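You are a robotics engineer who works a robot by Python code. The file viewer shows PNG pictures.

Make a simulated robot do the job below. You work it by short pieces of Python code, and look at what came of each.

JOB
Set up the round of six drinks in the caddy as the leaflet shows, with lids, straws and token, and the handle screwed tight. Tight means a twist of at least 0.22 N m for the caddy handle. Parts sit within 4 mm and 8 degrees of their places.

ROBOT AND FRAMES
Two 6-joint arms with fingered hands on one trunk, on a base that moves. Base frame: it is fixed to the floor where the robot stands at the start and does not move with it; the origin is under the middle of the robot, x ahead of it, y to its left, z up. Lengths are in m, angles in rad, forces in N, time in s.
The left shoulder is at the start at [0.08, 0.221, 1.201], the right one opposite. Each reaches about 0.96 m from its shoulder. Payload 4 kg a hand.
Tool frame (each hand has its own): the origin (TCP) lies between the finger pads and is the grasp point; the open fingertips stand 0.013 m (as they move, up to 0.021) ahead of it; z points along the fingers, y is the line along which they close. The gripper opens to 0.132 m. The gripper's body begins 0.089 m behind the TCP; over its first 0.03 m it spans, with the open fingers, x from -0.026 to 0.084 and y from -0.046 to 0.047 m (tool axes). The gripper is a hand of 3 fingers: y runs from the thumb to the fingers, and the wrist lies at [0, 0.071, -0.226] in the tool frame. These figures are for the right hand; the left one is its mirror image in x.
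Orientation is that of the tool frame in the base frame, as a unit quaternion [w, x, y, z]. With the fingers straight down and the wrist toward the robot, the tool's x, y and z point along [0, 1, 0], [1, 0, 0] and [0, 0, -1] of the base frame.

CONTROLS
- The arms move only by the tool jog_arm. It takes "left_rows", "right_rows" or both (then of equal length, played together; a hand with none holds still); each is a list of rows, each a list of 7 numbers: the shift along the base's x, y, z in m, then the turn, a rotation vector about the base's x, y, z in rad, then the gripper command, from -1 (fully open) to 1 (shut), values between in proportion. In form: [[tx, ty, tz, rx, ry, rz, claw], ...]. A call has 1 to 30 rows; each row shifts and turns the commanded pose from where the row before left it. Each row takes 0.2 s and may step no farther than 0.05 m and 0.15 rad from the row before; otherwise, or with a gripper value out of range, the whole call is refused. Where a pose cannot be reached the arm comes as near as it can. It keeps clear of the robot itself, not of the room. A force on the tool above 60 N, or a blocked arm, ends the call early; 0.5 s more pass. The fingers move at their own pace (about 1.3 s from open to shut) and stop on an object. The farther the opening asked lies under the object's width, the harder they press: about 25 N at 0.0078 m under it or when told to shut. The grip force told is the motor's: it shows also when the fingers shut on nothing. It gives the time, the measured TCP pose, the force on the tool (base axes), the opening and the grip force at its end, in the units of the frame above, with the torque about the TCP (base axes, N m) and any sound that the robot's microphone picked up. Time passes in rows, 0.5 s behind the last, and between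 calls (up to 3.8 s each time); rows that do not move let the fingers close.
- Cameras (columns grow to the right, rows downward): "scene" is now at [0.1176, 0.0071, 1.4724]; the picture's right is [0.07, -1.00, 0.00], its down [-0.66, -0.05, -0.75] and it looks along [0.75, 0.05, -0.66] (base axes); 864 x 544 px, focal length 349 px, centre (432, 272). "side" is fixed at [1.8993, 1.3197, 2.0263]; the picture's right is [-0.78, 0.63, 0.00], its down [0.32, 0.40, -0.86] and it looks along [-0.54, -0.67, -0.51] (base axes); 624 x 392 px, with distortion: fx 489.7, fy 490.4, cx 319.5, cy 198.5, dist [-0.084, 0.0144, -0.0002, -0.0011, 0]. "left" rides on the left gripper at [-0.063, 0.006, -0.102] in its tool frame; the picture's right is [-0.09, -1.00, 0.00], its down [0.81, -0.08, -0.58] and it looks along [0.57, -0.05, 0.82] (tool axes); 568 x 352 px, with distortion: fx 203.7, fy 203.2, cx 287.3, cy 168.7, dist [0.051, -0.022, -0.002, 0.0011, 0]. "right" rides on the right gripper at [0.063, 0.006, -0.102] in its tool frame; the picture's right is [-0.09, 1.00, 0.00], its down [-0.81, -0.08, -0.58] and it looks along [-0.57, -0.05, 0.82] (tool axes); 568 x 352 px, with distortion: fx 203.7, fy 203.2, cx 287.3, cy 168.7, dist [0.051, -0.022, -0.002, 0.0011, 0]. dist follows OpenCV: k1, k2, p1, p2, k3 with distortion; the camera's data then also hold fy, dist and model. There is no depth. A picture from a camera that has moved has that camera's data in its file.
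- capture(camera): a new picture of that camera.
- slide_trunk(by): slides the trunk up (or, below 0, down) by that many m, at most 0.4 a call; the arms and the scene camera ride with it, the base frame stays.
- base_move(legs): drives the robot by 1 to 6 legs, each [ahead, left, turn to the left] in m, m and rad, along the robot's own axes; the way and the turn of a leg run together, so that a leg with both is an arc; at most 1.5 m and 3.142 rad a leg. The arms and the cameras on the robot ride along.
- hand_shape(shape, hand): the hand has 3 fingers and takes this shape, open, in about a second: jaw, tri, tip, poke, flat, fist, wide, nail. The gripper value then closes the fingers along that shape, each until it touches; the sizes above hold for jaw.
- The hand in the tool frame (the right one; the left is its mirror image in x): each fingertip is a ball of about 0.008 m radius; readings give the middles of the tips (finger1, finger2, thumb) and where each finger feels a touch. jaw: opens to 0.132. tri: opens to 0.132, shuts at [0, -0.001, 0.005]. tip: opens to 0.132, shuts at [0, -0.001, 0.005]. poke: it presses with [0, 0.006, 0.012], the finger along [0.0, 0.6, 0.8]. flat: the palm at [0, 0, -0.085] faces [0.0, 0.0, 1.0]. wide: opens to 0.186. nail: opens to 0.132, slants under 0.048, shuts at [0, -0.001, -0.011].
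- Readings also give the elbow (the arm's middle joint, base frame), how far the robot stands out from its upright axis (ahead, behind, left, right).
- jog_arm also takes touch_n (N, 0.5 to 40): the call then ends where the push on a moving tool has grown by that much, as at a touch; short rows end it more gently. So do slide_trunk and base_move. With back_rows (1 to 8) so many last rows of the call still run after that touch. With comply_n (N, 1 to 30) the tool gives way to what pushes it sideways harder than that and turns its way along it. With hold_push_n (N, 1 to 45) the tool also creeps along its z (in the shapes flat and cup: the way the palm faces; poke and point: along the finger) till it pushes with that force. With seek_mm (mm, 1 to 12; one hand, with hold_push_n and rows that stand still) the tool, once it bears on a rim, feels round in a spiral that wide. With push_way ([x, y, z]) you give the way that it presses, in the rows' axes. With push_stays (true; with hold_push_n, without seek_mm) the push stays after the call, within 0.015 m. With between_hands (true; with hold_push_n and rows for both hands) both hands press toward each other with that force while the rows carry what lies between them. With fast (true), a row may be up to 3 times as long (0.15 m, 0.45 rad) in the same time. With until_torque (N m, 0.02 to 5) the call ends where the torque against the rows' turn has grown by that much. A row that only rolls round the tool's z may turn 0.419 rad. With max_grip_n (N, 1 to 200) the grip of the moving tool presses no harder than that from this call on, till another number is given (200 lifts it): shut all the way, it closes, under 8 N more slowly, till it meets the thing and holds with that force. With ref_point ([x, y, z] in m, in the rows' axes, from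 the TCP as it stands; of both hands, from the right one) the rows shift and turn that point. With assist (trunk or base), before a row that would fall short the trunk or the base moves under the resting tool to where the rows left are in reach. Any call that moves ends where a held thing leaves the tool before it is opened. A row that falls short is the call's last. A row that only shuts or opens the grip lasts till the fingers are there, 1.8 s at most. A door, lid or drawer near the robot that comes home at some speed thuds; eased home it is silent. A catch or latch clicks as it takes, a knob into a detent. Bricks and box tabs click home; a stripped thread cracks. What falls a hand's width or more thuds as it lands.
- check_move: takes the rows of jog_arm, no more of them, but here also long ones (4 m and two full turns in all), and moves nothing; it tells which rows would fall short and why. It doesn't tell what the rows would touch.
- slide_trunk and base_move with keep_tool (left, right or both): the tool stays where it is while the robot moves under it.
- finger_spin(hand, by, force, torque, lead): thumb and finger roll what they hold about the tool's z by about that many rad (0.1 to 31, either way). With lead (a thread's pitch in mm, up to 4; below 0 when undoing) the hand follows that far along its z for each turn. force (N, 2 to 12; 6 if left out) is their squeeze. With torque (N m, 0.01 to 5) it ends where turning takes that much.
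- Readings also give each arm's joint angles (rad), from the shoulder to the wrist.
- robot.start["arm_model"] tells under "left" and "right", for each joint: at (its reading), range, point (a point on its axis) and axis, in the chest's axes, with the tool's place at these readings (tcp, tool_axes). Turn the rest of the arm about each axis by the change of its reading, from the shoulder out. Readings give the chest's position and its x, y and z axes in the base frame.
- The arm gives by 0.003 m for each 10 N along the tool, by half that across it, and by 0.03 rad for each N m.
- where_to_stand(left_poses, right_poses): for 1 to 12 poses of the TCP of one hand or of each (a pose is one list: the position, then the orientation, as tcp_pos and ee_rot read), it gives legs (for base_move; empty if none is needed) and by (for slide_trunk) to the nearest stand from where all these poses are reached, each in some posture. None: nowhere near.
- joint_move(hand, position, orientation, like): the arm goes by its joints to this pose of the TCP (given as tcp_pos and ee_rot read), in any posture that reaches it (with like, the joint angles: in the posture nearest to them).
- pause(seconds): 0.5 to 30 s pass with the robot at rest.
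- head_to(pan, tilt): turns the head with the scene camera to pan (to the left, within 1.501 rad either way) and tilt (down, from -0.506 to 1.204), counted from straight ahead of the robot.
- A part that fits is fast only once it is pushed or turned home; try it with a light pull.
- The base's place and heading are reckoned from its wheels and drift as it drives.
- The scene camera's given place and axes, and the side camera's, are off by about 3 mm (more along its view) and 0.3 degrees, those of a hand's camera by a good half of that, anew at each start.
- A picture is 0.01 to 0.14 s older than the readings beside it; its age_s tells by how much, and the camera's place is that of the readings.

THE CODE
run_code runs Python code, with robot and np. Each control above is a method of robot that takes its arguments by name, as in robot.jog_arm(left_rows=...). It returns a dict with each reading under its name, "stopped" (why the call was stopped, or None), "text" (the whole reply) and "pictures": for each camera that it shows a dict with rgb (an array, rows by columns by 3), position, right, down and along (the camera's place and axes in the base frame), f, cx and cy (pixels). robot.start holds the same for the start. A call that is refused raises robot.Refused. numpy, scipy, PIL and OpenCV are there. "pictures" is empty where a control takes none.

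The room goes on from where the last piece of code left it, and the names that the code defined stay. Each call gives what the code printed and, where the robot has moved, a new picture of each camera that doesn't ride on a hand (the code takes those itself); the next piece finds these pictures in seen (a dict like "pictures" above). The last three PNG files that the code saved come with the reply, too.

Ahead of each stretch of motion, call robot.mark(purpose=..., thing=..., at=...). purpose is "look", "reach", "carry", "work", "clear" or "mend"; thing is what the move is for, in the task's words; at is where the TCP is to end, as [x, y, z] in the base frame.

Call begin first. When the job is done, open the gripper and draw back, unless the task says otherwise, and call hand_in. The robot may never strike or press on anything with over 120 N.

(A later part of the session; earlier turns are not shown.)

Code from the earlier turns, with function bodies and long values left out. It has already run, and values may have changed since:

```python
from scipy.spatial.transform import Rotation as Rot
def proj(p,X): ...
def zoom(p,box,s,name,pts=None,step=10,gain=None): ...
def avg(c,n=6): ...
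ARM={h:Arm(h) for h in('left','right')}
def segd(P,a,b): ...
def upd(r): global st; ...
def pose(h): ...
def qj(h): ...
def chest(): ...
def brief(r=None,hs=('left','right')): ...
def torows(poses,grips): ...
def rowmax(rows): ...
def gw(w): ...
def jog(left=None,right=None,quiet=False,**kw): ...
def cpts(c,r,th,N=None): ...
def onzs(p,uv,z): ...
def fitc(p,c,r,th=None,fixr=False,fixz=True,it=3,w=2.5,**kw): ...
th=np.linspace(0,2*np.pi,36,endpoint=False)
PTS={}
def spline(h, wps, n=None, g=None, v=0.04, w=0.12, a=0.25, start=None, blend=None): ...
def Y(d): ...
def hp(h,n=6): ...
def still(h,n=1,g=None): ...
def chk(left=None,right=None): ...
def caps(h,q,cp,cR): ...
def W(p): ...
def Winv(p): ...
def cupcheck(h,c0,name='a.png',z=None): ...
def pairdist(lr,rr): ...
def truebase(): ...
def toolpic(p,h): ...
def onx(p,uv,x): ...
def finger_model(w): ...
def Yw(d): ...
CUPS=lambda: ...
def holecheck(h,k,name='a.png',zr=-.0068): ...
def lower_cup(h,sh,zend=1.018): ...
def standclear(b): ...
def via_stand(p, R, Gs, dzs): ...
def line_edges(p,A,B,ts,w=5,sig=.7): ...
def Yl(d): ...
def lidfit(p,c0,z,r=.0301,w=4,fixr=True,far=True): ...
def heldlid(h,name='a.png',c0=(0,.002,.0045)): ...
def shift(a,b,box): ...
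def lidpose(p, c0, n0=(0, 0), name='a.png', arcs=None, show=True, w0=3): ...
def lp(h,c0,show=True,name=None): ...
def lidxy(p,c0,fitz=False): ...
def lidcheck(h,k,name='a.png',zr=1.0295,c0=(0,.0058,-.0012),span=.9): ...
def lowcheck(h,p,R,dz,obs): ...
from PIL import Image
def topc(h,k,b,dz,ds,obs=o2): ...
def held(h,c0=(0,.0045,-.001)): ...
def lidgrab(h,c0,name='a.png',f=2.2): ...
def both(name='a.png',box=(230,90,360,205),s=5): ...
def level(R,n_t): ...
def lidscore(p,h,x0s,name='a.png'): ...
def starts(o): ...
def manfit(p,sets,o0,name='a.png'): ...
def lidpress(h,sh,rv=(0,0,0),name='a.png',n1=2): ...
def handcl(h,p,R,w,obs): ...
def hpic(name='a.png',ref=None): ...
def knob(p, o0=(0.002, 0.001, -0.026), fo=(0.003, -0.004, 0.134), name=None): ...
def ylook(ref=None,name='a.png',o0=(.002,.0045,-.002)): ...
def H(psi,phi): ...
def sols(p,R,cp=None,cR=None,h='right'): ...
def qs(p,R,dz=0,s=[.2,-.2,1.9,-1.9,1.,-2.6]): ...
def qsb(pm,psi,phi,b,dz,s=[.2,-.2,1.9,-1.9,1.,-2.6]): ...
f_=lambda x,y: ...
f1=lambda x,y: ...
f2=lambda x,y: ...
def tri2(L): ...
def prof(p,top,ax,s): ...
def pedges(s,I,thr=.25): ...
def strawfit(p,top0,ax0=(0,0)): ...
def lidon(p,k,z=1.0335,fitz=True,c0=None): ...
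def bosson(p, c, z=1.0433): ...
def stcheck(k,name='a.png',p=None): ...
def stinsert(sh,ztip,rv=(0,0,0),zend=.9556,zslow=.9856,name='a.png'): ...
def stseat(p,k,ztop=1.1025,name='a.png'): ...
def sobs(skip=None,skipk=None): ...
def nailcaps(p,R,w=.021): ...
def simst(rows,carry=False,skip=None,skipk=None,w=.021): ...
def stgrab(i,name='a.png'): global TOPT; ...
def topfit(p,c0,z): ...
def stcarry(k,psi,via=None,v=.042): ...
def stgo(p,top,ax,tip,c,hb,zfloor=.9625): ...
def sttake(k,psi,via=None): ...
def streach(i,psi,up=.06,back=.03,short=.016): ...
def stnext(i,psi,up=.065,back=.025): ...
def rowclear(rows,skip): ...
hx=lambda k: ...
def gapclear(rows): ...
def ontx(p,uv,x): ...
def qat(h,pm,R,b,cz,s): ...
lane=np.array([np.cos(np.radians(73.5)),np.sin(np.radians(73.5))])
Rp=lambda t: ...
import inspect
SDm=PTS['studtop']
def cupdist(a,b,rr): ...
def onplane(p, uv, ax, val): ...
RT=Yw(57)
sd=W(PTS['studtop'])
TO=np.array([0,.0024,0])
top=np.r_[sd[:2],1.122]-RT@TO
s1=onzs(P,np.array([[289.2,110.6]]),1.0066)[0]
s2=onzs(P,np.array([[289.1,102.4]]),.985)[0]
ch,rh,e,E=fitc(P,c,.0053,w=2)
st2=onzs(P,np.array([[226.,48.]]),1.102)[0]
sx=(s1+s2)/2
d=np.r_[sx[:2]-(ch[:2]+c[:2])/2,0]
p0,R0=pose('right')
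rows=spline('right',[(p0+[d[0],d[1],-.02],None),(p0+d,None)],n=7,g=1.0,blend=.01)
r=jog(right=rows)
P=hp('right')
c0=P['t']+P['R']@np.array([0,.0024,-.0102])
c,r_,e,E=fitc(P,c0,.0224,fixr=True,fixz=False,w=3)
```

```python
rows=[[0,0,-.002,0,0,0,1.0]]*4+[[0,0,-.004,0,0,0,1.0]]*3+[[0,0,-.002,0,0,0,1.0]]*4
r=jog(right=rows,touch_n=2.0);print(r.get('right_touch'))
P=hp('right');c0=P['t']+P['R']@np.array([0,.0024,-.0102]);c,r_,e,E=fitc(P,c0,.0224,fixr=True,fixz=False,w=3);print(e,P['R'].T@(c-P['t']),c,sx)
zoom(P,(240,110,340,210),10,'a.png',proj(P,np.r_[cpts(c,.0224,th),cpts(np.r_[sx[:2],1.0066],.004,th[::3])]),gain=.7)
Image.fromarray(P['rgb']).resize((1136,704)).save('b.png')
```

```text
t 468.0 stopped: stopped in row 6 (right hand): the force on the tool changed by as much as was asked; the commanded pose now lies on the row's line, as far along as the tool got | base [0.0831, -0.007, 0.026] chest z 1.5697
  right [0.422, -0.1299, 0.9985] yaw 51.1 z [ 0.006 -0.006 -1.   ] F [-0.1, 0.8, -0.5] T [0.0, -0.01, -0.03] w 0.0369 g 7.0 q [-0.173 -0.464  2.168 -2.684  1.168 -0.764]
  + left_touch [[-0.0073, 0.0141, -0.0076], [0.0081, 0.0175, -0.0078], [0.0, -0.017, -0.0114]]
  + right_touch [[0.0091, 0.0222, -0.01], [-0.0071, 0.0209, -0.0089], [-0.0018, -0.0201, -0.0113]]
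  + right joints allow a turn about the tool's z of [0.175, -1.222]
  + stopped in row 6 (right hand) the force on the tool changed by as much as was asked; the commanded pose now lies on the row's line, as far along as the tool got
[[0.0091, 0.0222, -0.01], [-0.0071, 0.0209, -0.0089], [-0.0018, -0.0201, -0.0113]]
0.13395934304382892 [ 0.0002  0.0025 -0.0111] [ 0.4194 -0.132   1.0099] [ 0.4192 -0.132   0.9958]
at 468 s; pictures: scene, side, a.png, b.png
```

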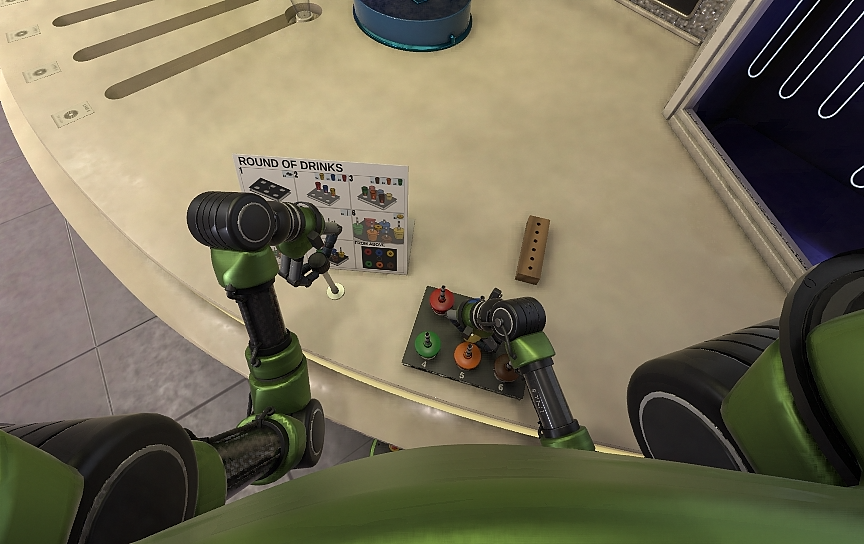

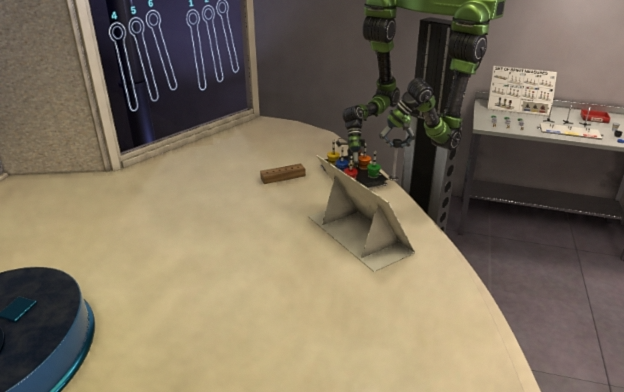

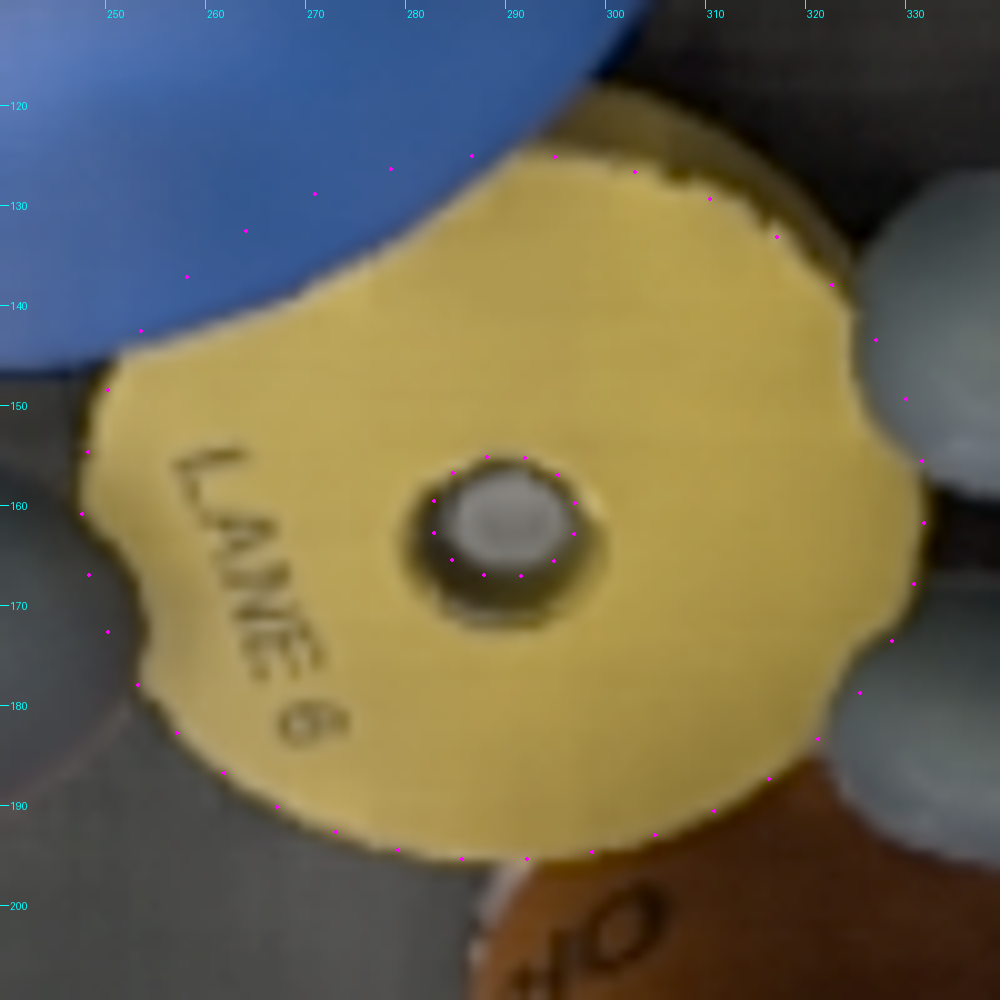

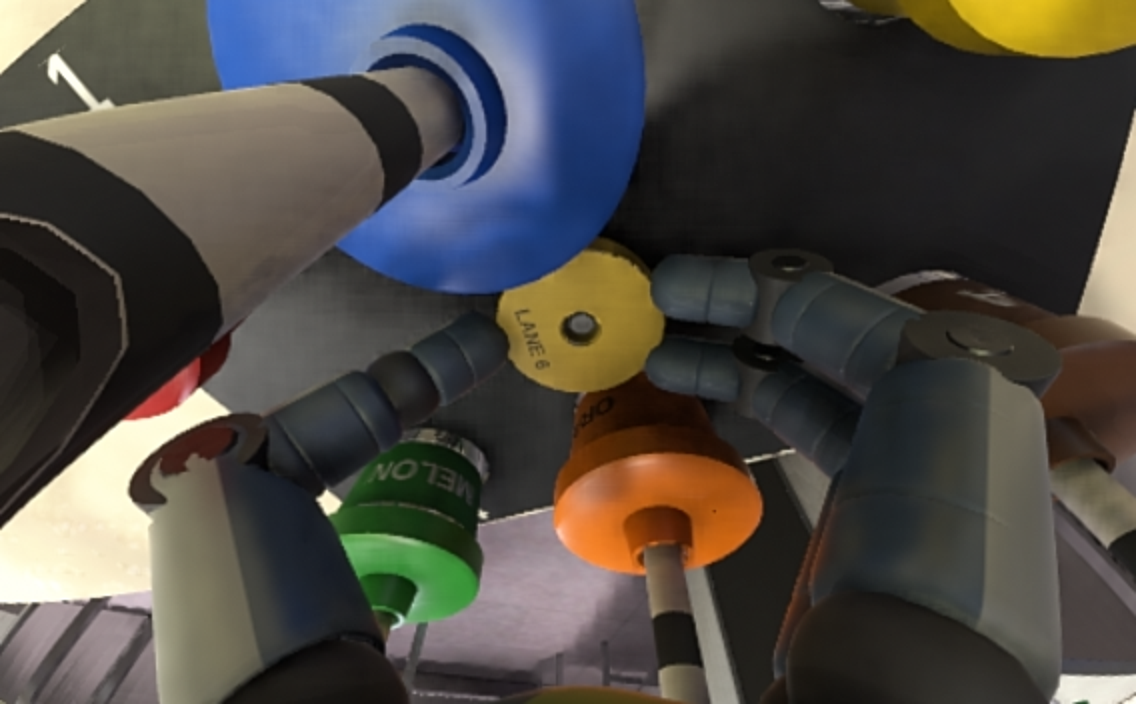

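```python
print(r['text'])
pts=np.r_[cpts(np.r_[st2[:2],1.102],.0035,th),cpts(np.r_[st2[:2],1.08],.0035,th[::2]),cpts(np.r_[W(PTS['h2'])[:2],1.043],.0035,th[::2])]
zoom(P,(0,0,340,260),3,'a.png',proj(P,pts),gain=.7)
S=avg('scene');zoom(S,(410,270,560,400),7,'b.png',gain=.6)
```

```text
clock: 468.0
left_tcp_pos: [0.5178, 0.1697, 1.2273]
left_ee_rot: [0.002, -0.432, 0.902, 0.001]
left_force: [0.2, 1.0, -0.7]
left_torque: [0.02, 0.0, 0.0]
left_width: 0.0264
left_grasp_force: 20.0
left_shape: nail
left_fingertips: [[-0.0118, 0.0186, -0.0108], [0.0115, 0.0233, -0.0123], [0.0, -0.0221, -0.0117]]
left_touch: [[-0.0073, 0.0141, -0.0076], [0.0081, 0.0175, -0.0078], [0.0, -0.017, -0.0114]]
left_joint angles: [-0.031, 0.087, 0.0, 2.421, 0.433, -1.894, 2.738]
left_elbow: [0.2297, 0.2162, 1.1981]
right_tcp_pos: [0.422, -0.1299, 0.9985]
right_ee_rot: [0.002, 0.943, -0.333, 0.004]
right_force: [-0.1, 0.8, -0.5]
right_torque: [0.0, -0.01, -0.03]
right_width: 0.0369
right_grasp_force: 7.0
right_shape: nail
right_fingertips: [[0.0124, 0.0276, -0.0092], [-0.012, 0.0259, -0.0114], [0.0, -0.0252, -0.0117]]
right_touch: [[0.0091, 0.0222, -0.01], [-0.0071, 0.0209, -0.0089], [-0.0018, -0.0201, -0.0113]]
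right_joint angles: [-0.173, -0.464, 0.0, 2.168, -2.684, 1.168, -0.764]
right_elbow: [0.0376, -0.2504, 1.2188]
right joints allow a turn about the tool's z of: [0.175, -1.222]
trunk travel left (down, up): [-0.823, 0.017]
robot x, y, heading: [0.0831, -0.007, 0.026]
stands out: [0.506, 0.29, 0.295, 0.304]
chest position: [0.085, -0.0059, 1.5697]
chest axes: [[0.9997, 0.0252, -0.0013], [-0.0252, 0.9997, 0.0], [0.0013, 0.0, 1.0]]
head pan, tilt: [-0.122, 1.08]
stopped in row 6 (right hand): the force on the tool changed by as much as was asked; the commanded pose now lies on the row's line, as far along as the tool got
at 468 s; pictures: a.png, b.png
```

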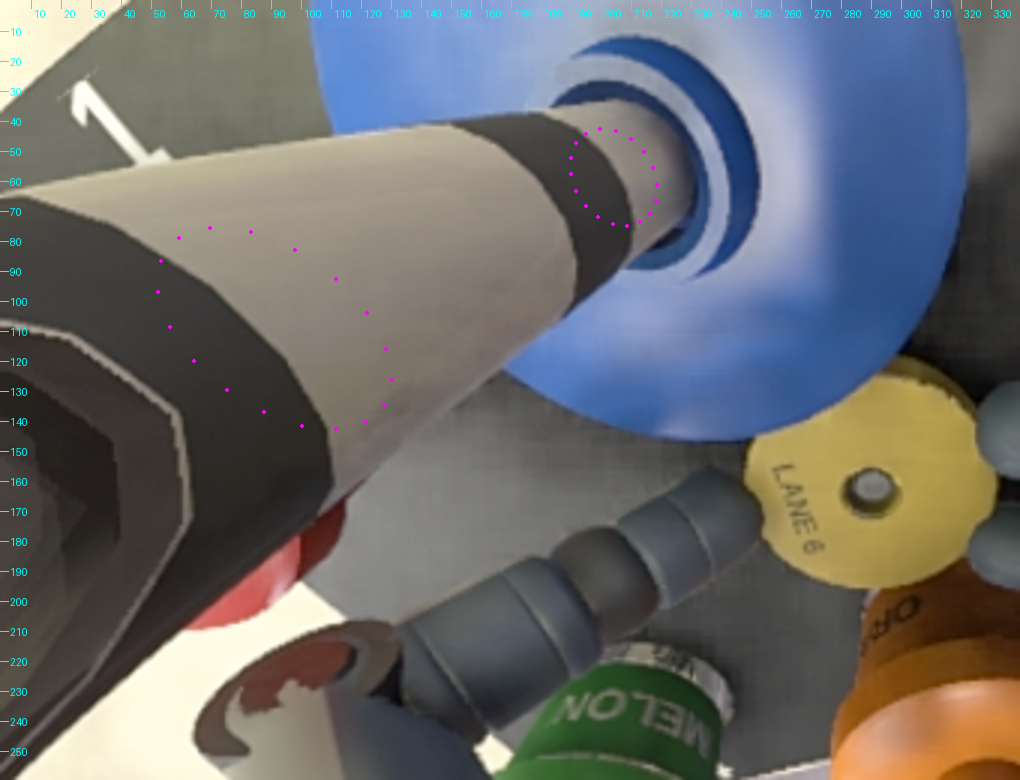

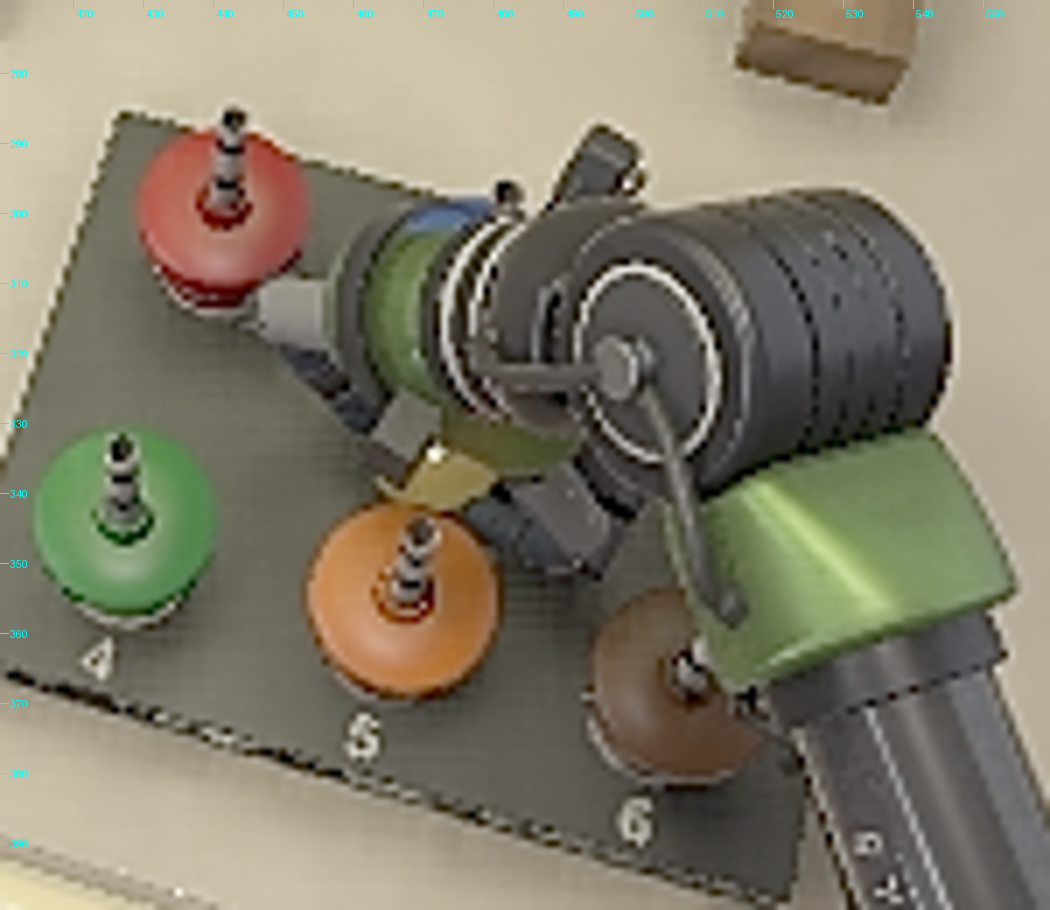

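```python
d=P['R'][:,1]*.0004
rows=[[d[0],d[1],-.002,0,0,0,1.0]]+[[0,0,-.002,0,0,0,1.0]]*8
r=jog(right=rows,touch_n=3.5);print(r['right_fingertips'],r.get('right_touch'))
P=hp('right');c0=P['t']+P['R']@np.array([0,.0024,-.0102]);c,r_,e,E=fitc(P,c0,.0224,fixr=True,fixz=False,w=3);print(e,P['R'].T@(c-P['t']),c,sx)
zoom(P,(240,110,340,210),10,'a.png',proj(P,np.r_[cpts(c,.0224,th),cpts(np.r_[sx[:2],1.0066],.004,th[::3])]),gain=.7)
Image.fromarray(P['rgb']).resize((1136,704)).save('b.png')
```

```text
t 470.4 stopped: None | base [0.0831, -0.007, 0.026] chest z 1.5697
  right [0.4222, -0.1307, 0.9822] yaw 51.1 z [ 0.008 -0.007 -1.   ] F [0.0, 0.4, 2.7] T [0.02, -0.02, 0.0] w 0.0369 g 6.9 q [-0.171 -0.464  2.119 -2.674  1.122 -0.791]
  + left_touch [[-0.0073, 0.0135, -0.008], [0.0079, 0.0181, -0.0087], [-0.0004, -0.0169, -0.0121]]
  + right_touch [[0.0096, 0.0232, -0.0112], [-0.0071, 0.0211, -0.0115], [-0.0017, -0.0214, -0.0099]]
  + right joints allow a turn about the tool's z of [0.175, -1.222]
[[0.0118, 0.0268, -0.0112], [-0.012, 0.0259, -0.0114], [-0.0002, -0.0268, -0.0118]] [[0.0096, 0.0232, -0.0112], [-0.0071, 0.0211, -0.0115], [-0.0017, -0.0214, -0.0099]]
0.09333334381448136 [-0.0002  0.0023 -0.0107] [ 0.4194 -0.1323  0.9933] [ 0.4192 -0.132   0.9958]
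at 470 s; pictures: scene, side, a.png, b.png
```

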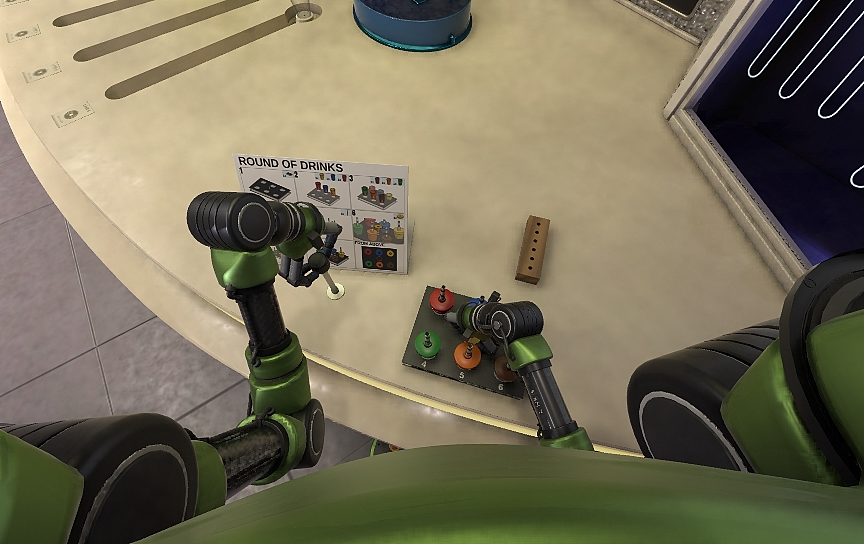

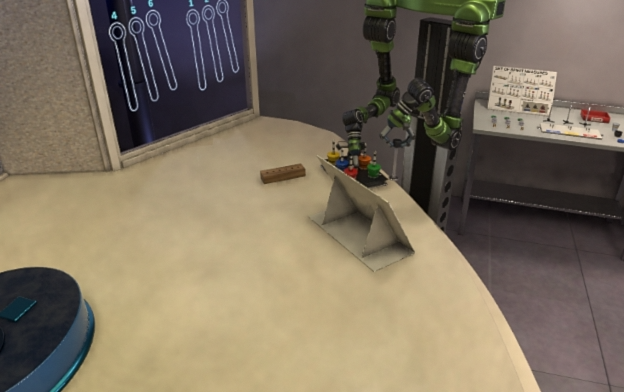

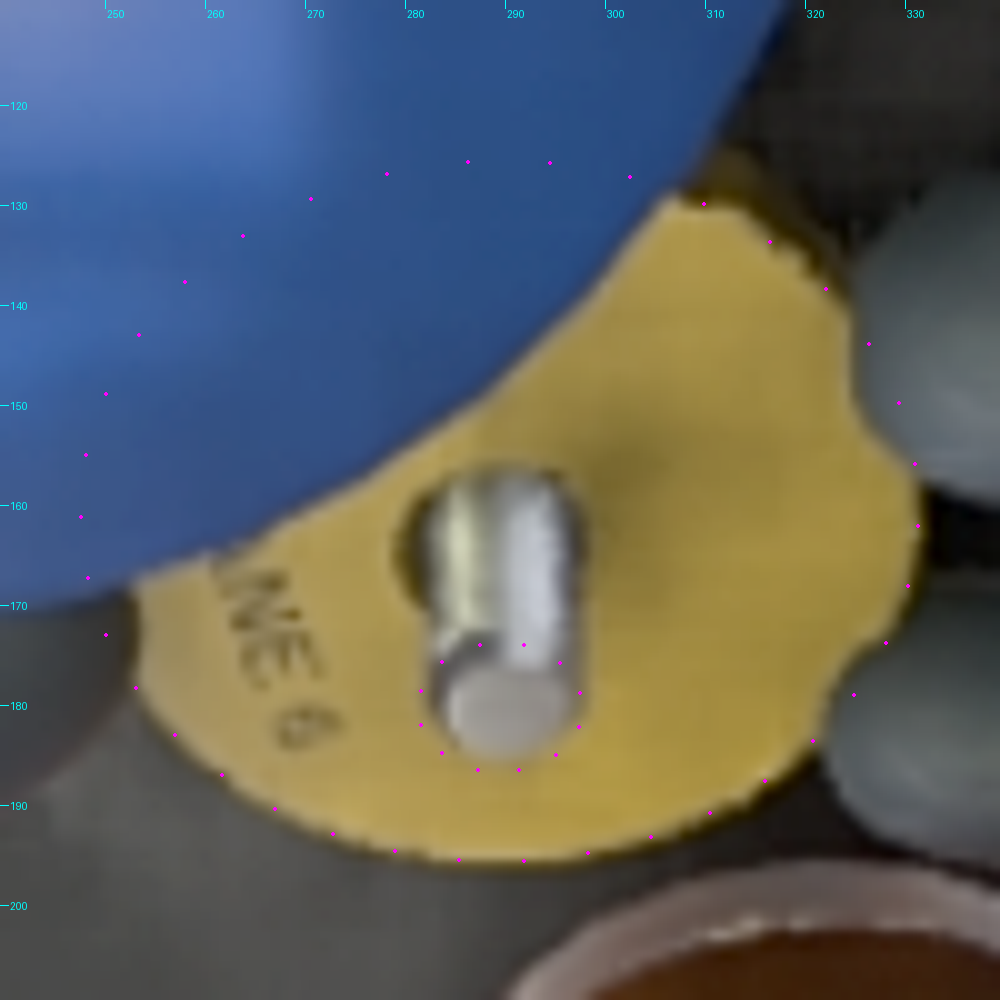

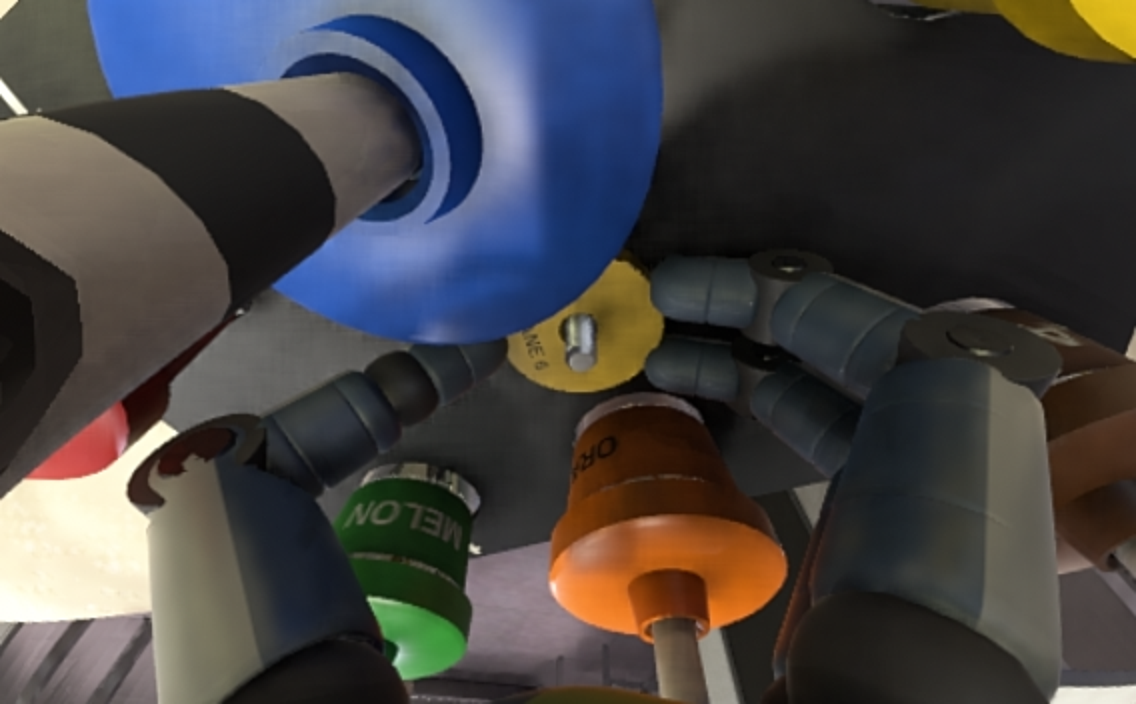

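```python
SDo=np.r_[onzs(P,np.array([[289.9,180.2]]),1.0066)[0][:2],1.0066];print(SDo,c)
TOK=c.copy()
L=hp('left');kx,fy=knob(L,(.003,.001,-.029),(.001,-.003,.129),name='a.png');print(kx,fy,L['t'])
b=truebase();cz=chest()[0][2];print(lane)
for z in(1.19,1.14,1.125):
    print(z,[(yw,qat('left',np.r_[SDm[:2],z],Y(yw),b,cz,[.5,0,2.3,.4,-1.6,2.5])[2]) for yw in range(-45,-150,-10)])
for s in(.25,.18,.1):
    print(s,[(yw,qat('left',np.r_[SDm[:2]+s*np.array(lane)[:2],1.19],Y(yw),b,cz,[.5,0,2.3,.4,-1.6,2.5])[2]) for yw in range(-25,-100,-10)])
for s in(.05,.1,.12):
  for z in(1.05,.983):
    print('R',s,z,[(yw,qat('right',np.r_[SDm[:2]-s*np.array(lane)[:2],z],Y(yw),b,cz,[0,-.4,2.2,-2.6,1.2,-.7])[2]) for yw in range(50,80,6)])
```

```text
[ 0.4192 -0.1322  1.0066] [ 0.4194 -0.1323  0.9933]
knob [ 0.0038  0.0008 -0.0295] 0.1 [21, 15] foot [-0.0046 -0.0036  0.1295] 0.19 lean [-0.057 -0.027]
[0.5137 0.1676 1.2571] [0.5228 0.172  1.0981] [0.5168 0.1702 1.2276]
[0.284  0.9588]
1.19 [(-45, -1), (-55, -1), (-65, 0.13), (-75, 0.27), (-85, 0.24), (-95, 0.18), (-105, 0.11), (-115, 0.03), (-125, -1), (-135, -1), (-145, -1)]
1.14 [(-45, -1), (-55, -1), (-65, 0.16), (-75, 0.33), (-85, 0.38), (-95, 0.3), (-105, 0.22), (-115, 0.13), (-125, 0.04), (-135, -1), (-145, -1)]
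1.125 [(-45, -1), (-55, 0.0), (-65, 0.18), (-75, 0.34), (-85, 0.42), (-95, 0.34), (-105, 0.25), (-115, 0.16), (-125, 0.07), (-135, -1), (-145, -1)]
0.25 [(-25, 0.05), (-35, 0.2), (-45, 0.23), (-55, 0.17), (-65, 0.1), (-75, 0.02), (-85, -1), (-95, -1)]
0.18 [(-25, -1), (-35, 0.04), (-45, 0.19), (-55, 0.24), (-65, 0.17), (-75, 0.1), (-85, 0.02), (-95, -1)]
0.1 [(-25, -1), (-35, -1), (-45, 0.02), (-55, 0.16), (-65, 0.25), (-75, 0.2), (-85, 0.13), (-95, 0.05)]
R 0.05 1.05 [(50, 0.2), (56, 0.22), (62, 0.24), (68, 0.25), (74, 0.26)]
R 0.05 0.983 [(50, 0.24), (56, 0.29), (62, 0.33), (68, 0.36), (74, 0.39)]
R 0.1 1.05 [(50, 0.19), (56, 0.21), (62, 0.22), (68, 0.23), (74, 0.24)]
R 0.1 0.983 [(50, 0.34), (56, 0.37), (62, 0.39), (68, 0.41), (74, 0.42)]
R 0.12 1.05 [(50, 0.19), (56, 0.2), (62, 0.22), (68, 0.23), (74, 0.2)]
R 0.12 0.983 [(50, 0.37), (56, 0.39), (62, 0.41), (68, 0.42), (74, 0.35)]
at 470 s; pictures: a.png
```

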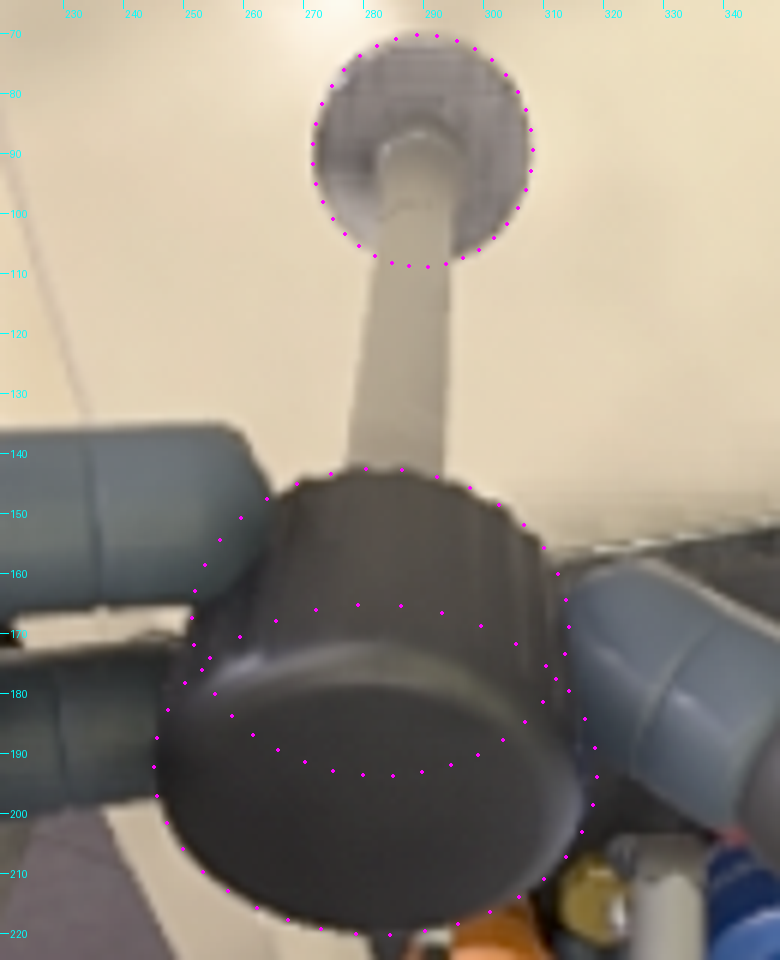

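```python
ln=np.r_[(W(np.r_[SDm[:2]+np.array(lane)[:2],0])-W(np.r_[SDm[:2],0]))[:2],0];print(ln)
KT=L['R'].T@(kx-L['t']);FT=L['R'].T@(fy-L['t']);ax=(FT-KT)/np.linalg.norm(FT-KT)
RL=level(Yw(-66),ax);print(RL@ax,RL@FT)
p0,R0=pose('right');G1=gw(.046);G2=gw(.02);RH=Yw(67)
ph=np.r_[SDo[:2],0]-.114*ln
rr=spline('right',[(np.r_[p0[:2],1.058],None),(ph+[0,0,1.058],RH),(ph+[0,0,.989],None)],n=16,g=G1,blend=.018)
for i in range(6,16):rr[i][6]=G2
pl=np.r_[SDo[:2],1.062]+.045*ln-RL@FT
lr=still('left',3)+spline('left',[(pl+.13*ln+[0,0,.005],level(Yw(-50),ax)),(pl,RL)],n=13,g=1.0)
def both(lr,rr,w=.028):
    pl_,Rl_=pose('left');pr_,Rr_=pose('right');cp,cR=chest();q=qj('right');ql=qj('left')
    for a,b_ in zip(lr,rr):
        pl_=pl_+a[:3];Rl_=Rot.from_rotvec(a[3:6]).as_matrix()@Rl_;pr_=pr_+b_[:3];Rr_=Rot.from_rotvec(b_[3:6]).as_matrix()@Rr_
        q,e=ARM['right'].ik(cR.T@(pr_-cp),cR.T@Rr_,q);ql,el=ARM['left'].ik(cR.T@(pl_-cp),cR.T@Rl_,ql)
        cs=caps('right',q,cp,cR)+nailcaps(pr_,Rr_,w);hs=np.array([pl_+Rl_@(KT+(FT-KT)*u) for u in np.linspace(0,1,12)])
        dm=lambda c_:cupdist(Winv(c_[0]),Winv(c_[1]),c_[2]).min()
        print(pr_.round(3),pl_.round(3),'handle-right %.3f'%(min(segd(hs,x,y)-z for x,y,z in cs)-.02),'fingers-cups %.3f'%min(dm(c_) for c_ in nailcaps(pr_,Rr_,w-.006 if b_[6]==G1 else .012)),'cam %.3f'%dm((pr_+Rr_@[.06,.007,-.107],pr_+Rr_@[.075,.007,-.115],.009)),'foot-cups %.3f'%dm((hs[-1],hs[-2],.02)),'m %.2f %.2f'%(ARM['right'].margin(q).min(),ARM['left'].margin(ql).min()),round(e+el,4))
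both(lr,rr);print(pairdist(lr,rr),rowmax(lr),rowmax(rr),chk(lr,rr))
```

```text
[0.3779 0.9259 0.    ]
[ 0.1173 -0.0199 -0.9929] [ 0.0131 -0.0033 -0.1289]
[ 0.422 -0.131  0.986] [0.517 0.17  1.227] handle-right 0.228 fingers-cups 0.004 cam 0.009 foot-cups 0.191 m 0.18 0.12 0.0
[ 0.422 -0.131  0.995] [0.517 0.17  1.227] handle-right 0.226 fingers-cups 0.005 cam 0.009 foot-cups 0.191 m 0.18 0.12 0.0
[ 0.422 -0.131  1.009] [0.517 0.17  1.227] handle-right 0.224 fingers-cups 0.007 cam 0.014 foot-cups 0.191 m 0.17 0.12 0.0
[ 0.422 -0.131  1.028] [0.515 0.164 1.226] handle-right 0.216 fingers-cups 0.007 cam 0.028 foot-cups 0.185 m 0.16 0.12 0.0
[ 0.422 -0.132  1.047] [0.511 0.15  1.223] handle-right 0.201 fingers-cups 0.020 cam 0.046 foot-cups 0.171 m 0.16 0.14 0.0
[ 0.416 -0.145  1.058] [0.504 0.129 1.218] handle-right 0.192 fingers-cups 0.021 cam 0.061 foot-cups 0.150 m 0.20 0.13 0.0
[ 0.408 -0.163  1.058] [0.496 0.104 1.212] handle-right 0.185 fingers-cups 0.021 cam 0.062 foot-cups 0.125 m 0.22 0.13 0.0
[ 0.4   -0.181  1.058] [0.487 0.079 1.206] handle-right 0.177 fingers-cups 0.023 cam 0.055 foot-cups 0.101 m 0.21 0.13 0.0
[ 0.393 -0.199  1.058] [0.479 0.054 1.201] handle-right 0.169 fingers-cups 0.028 cam 0.053 foot-cups 0.077 m 0.20 0.14 0.0
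[ 0.385 -0.217  1.058] [0.47  0.029 1.197] handle-right 0.161 fingers-cups 0.030 cam 0.054 foot-cups 0.056 m 0.20 0.16 0.0
[ 0.378 -0.234  1.053] [0.46  0.003 1.195] handle-right 0.151 fingers-cups 0.030 cam 0.055 foot-cups 0.037 m 0.22 0.17 0.0
[ 0.376 -0.238  1.034] [ 0.45  -0.022  1.194] handle-right 0.129 fingers-cups 0.020 cam 0.041 foot-cups 0.025 m 0.27 0.19 0.0
[ 0.376 -0.238  1.016] [ 0.44  -0.047  1.193] handle-right 0.102 fingers-cups 0.015 cam 0.029 foot-cups 0.021 m 0.32 0.22 0.0
[ 0.376 -0.238  1.002] [ 0.431 -0.068  1.192] handle-right 0.079 fingers-cups 0.015 cam 0.024 foot-cups 0.024 m 0.36 0.22 0.0
[ 0.376 -0.238  0.993] [ 0.425 -0.081  1.191] handle-right 0.065 fingers-cups 0.015 cam 0.024 foot-cups 0.030 m 0.38 0.22 0.0
[ 0.376 -0.238  0.989] [ 0.423 -0.087  1.191] handle-right 0.060 fingers-cups 0.015 cam 0.024 foot-cups 0.031 m 0.40 0.22 0.0
right hand would fall short: row 11, 12, 13, 14, 15 (row 11: the arm would meet the robot's body; short by 0.017 m and 0.035 rad; no clear posture reaches the last pose from here; it does with the base 0.0 m ahead and 0.1 to the left; it does with the tool turned by [-0.244, -0.07, 0.0] rad about the base axes; with assist the robot looks for a place from which the rows are in reach)
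left fingertips at the last pose, as now bent (base frame): [[0.428, -0.066, 1.201], [0.404, -0.069, 1.201], [0.43, -0.108, 1.203]]
right fingertips at the last pose, as now bent (base frame): [[0.373, -0.267, 0.999], [0.352, -0.255, 1.0], [0.388, -0.214, 1.0]]
0.079 (np.float64(0.027), np.float64(0.058)) (np.float64(0.02), np.float64(0.03)) False
at 470 s; pictures: scene, side
```

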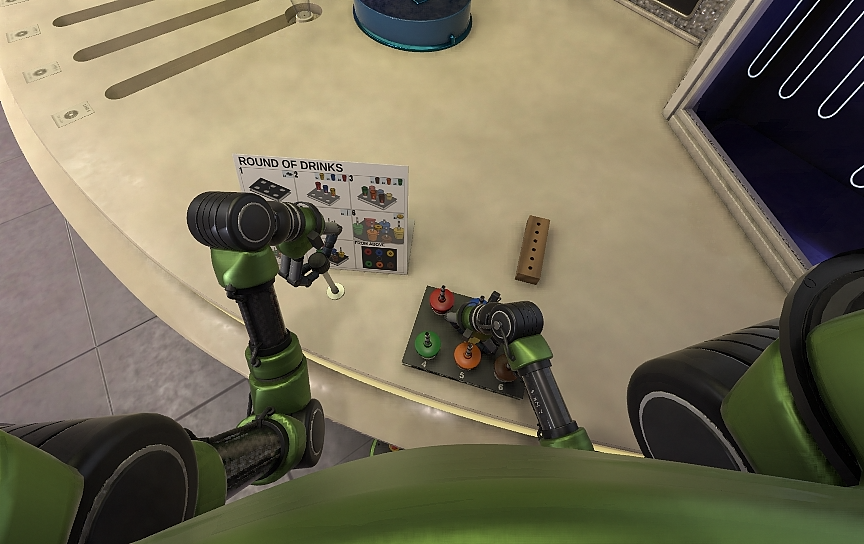

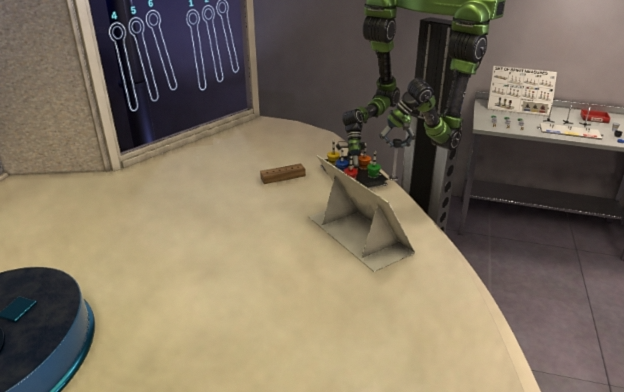

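```python
lat=np.array([ln[1],-ln[0],0])
def tryR(p,R):
    p0,R0=pose('right');m=np.r_[p[:2],1.12]
    rows=torows([(p0,R0),(np.r_[p0[:2],1.06],R0),(np.r_[p[:2],1.06],R),(p,R)],[G2]*3)
    t=robot.check_move(right_rows=rows)['text'];return t.split('\n')[0][:150]
for s,l,yw in((.114,0,80),(.125,.02,74),(.125,.03,74),(.132,.092,24),(.132,.092,35),(.132,.092,45),(.132,.092,60),(.135,.075,60)):
    p=np.r_[SDo[:2],.982]-s*ln+l*lat;R=Yw(yw)
    dm=lambda c_:cupdist(Winv(c_[0]),Winv(c_[1]),c_[2]).min()
    print(s,l,yw,'cups %.3f'%min(dm(c_) for c_ in nailcaps(p,R,.01)),tryR(p,R))
```

```text
0.114 0 80 cups 0.016 right hand would fall short: row 2, 3 (row 2: the arm would meet the robot's body; short by 0.016 m and 0.052 rad; no clear posture reaches the last p
0.125 0.02 74 cups -0.002 right hand would fall short: row 2, 3 (row 2: the arm would meet the robot's body; short by 0.025 m and 0.052 rad; another posture of the arm reaches 
0.125 0.03 74 cups -0.010 every row is in reach
0.132 0.092 24 cups 0.011 every row is in reach
0.132 0.092 35 cups 0.013 every row is in reach
0.132 0.092 45 cups 0.013 every row is in reach
0.132 0.092 60 cups 0.003 every row is in reach
0.135 0.075 60 cups -0.013 every row is in reach
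at 470 s; pictures: scene, side
```

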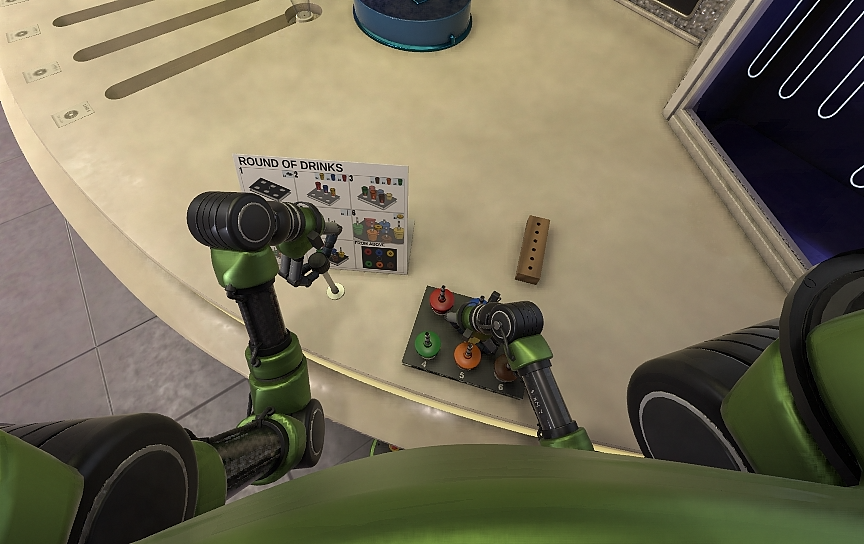

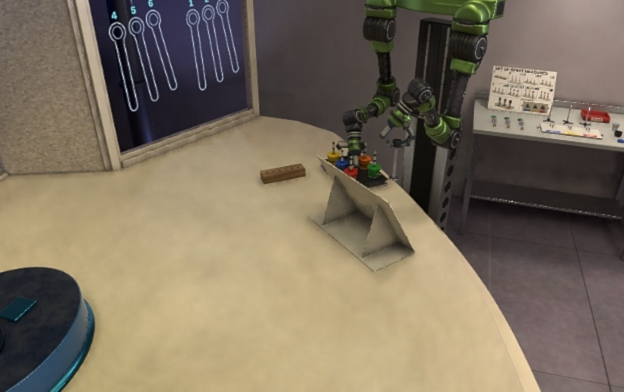

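```python
RL=level(Yw(-66),-ax);print(RL@ax,RL@FT)
p0,R0=pose('right');G2=gw(.008);RH=Yw(40)
ph=np.r_[SDo[:2],0]-.1285*ln+.0885*lat
rr=spline('right',[(np.r_[p0[:2],1.125],None),(ph+[0,0,1.125],RH),(ph+[0,0,.990],None)],n=22,g=G1,blend=.022)
for i in range(7,22):rr[i][6]=G2
pl=np.r_[SDo[:2],1.062]+.045*ln-RL@FT
lr=still('left',6)+spline('left',[(pl+.13*ln+[0,0,.005],level(Yw(-50),-ax)),(pl,RL)],n=16,g=1.0)
both(lr,rr);print(pairdist(lr,rr),rowmax(lr),rowmax(rr),chk(lr,rr))
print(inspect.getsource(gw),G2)
for k in('c1','c3','c4','c6'):v=W(PTS[k])-SDo;print(k,round(v@ln,4),round(v@lat,4))
```

```text
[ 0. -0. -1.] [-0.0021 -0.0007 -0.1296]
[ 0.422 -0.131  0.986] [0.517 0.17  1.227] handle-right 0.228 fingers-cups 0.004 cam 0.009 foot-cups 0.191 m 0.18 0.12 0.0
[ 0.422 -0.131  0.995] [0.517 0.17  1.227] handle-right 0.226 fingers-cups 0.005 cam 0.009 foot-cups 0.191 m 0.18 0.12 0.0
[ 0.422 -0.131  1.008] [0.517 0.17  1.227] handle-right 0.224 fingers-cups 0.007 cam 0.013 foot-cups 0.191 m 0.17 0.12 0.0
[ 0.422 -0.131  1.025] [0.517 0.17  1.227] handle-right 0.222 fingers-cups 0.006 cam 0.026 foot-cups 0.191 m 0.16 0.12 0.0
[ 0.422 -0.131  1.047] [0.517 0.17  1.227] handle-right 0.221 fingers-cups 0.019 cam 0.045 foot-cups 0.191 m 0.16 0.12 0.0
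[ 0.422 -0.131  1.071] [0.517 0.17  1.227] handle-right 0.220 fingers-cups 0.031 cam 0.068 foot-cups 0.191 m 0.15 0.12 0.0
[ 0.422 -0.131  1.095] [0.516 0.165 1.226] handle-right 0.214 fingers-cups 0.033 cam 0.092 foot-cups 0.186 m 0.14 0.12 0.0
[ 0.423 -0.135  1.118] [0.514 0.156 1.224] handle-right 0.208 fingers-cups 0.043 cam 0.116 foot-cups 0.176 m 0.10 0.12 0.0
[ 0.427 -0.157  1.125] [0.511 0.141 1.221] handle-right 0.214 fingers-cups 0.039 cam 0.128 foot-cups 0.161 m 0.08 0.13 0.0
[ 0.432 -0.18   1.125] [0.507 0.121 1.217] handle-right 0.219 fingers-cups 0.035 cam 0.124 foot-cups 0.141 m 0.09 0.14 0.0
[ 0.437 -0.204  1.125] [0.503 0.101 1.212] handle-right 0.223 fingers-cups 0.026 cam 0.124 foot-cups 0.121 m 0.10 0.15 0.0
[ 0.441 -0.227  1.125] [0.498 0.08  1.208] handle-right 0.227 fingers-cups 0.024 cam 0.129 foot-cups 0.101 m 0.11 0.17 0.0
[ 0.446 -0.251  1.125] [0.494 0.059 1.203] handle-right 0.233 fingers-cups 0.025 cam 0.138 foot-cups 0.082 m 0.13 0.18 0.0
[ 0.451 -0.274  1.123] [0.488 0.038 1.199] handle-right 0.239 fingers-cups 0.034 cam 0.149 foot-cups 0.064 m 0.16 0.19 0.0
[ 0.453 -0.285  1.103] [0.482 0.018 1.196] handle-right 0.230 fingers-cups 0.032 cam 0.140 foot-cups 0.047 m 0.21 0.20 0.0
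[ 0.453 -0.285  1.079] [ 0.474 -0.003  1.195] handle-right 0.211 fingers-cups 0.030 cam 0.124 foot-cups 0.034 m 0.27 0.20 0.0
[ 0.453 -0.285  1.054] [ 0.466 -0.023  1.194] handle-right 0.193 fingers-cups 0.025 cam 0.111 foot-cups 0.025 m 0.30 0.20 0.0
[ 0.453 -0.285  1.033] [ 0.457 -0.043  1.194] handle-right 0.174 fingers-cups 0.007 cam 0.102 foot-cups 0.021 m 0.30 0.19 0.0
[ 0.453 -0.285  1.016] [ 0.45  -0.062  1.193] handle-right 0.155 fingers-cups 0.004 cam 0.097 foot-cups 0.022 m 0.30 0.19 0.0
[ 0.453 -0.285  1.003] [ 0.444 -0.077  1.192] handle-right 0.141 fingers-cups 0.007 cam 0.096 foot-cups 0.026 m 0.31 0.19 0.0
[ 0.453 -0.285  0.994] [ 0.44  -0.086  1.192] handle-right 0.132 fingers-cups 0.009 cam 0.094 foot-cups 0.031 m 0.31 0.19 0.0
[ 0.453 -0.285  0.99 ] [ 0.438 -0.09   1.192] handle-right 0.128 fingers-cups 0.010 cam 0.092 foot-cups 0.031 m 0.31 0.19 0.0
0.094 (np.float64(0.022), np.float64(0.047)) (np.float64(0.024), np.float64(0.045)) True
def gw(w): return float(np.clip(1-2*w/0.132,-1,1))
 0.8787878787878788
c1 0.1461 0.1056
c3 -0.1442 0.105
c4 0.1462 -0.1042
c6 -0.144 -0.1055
at 470 s; pictures: scene, side
```

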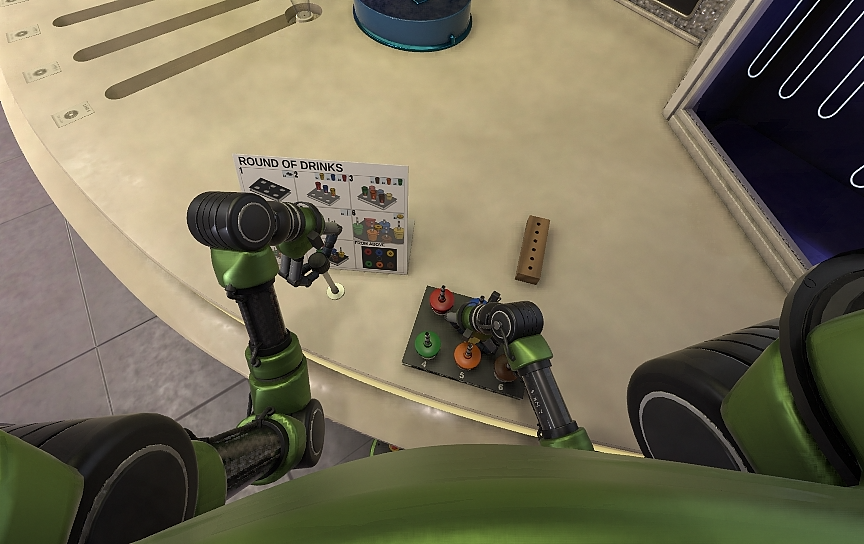

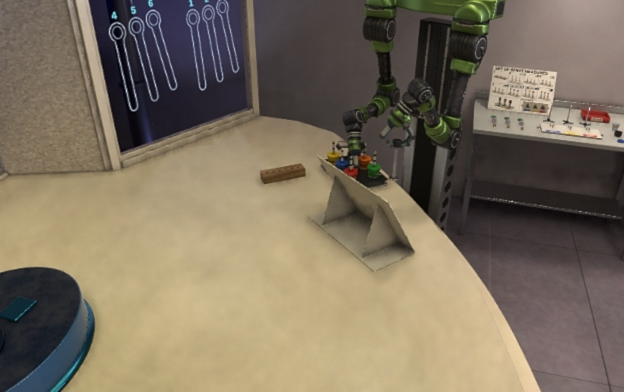

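```python
RH=Yw(32);ph=np.r_[SDo[:2],0]-.127*ln+.092*lat;out=(-ln+lat)*.008
rr=spline('right',[(np.r_[p0[:2],1.125],None),(ph+out+[0,0,1.125],RH),(ph+out+[0,0,1.05],None)],n=20,g=G1,blend=.022)
for i in range(7,20):rr[i][6]=1.0
lr=still('left',4)+spline('left',[(pl+.13*ln+[0,0,.005],level(Yw(-50),-ax)),(pl,RL)],n=16,g=1.0)
ok=chk(lr,rr);print(ok,pairdist(lr,rr))
if ok:
    robot.mark(purpose='clear',thing='token',at=[float(p0[0]),float(p0[1]),1.125])
    jog(right=still('right',1,G1))
    robot.mark(purpose='carry',thing='handle',at=[float(SDo[0]),float(SDo[1]),1.135])
    r=jog(left=lr,right=rr)
    L=hp('left');kx,fy=knob(L,KT,FT);P=hp('right')
    zoom(L,(200,40,380,230),5,'a.png',proj(L,np.r_[cpts(TOK,.0224,th),cpts(SDo,.003,th[::3]),cpts(fy,.02,th),cpts(kx,.0178,th)]),gain=.7)
    zoom(P,(150,130,420,330),4,'b.png',proj(P,np.r_[cpts(TOK,.0224,th),cpts(SDo,.003,th[::3]),cpts(fy,.02,th)]),gain=.7)
```

```text
True 0.09
t 471.6 stopped: None | base [0.0831, -0.007, 0.026] chest z 1.5697
  right [0.4221, -0.1309, 0.982] yaw 51.1 z [ 0.006 -0.006 -1.   ] F [-0.3, -0.3, 2.8] T [0.03, -0.02, -0.03] w 0.0452 g 0.1 q [-0.169 -0.466  2.119 -2.67   1.122 -0.792]
  + left_mean force [-0.19, -0.33, -1.25]
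  + left_touch [[-0.0077, 0.0144, -0.0083], [0.0084, 0.0175, -0.0083], [0.0, -0.0177, -0.0115]]
  + right_mean force [-0.46, -0.14, 2.41]
  + right_touch [None, None, [-0.0039, -0.0309, -0.0021]]
  + right joints allow a turn about the tool's z of [0.175, -1.222]
t 476.2 stopped: None | base [0.0831, -0.007, 0.026] chest z 1.5699
  left [0.4374, -0.0896, 1.1903] yaw -71.5 z [-0.056  0.009 -0.998] F [0.4, 1.2, -1.5] T [0.04, 0.03, 0.01] w 0.0263 g 20.2 q [-0.752  0.145  2.204  0.36  -1.751  2.813]
  right [0.4594, -0.2963, 1.0495] yaw 26.4 z [-0.002  0.001 -1.   ] F [-0.1, -0.1, -0.5] T [-0.02, 0.0, -0.01] w 0.0001 g 7.7 q [ 0.449 -0.335  2.229 -2.616  1.428 -0.833]
  + left_touch [[-0.0068, 0.0142, -0.0073], [0.0073, 0.0182, -0.0082], [0.0001, -0.0172, -0.0121]]
  + left joints allow a turn about the tool's z of [0.698, -0.175]
  + right joints allow a turn about the tool's z of [0.349, -0.873]
knob [ 0.0041  0.0011 -0.03  ] 0.17 [21, 15] foot [-0.0047 -0.0028  0.1287] 0.31 lean [-0.003 -0.003]
at 483 s; pictures: scene, side, a.png, b.png
```

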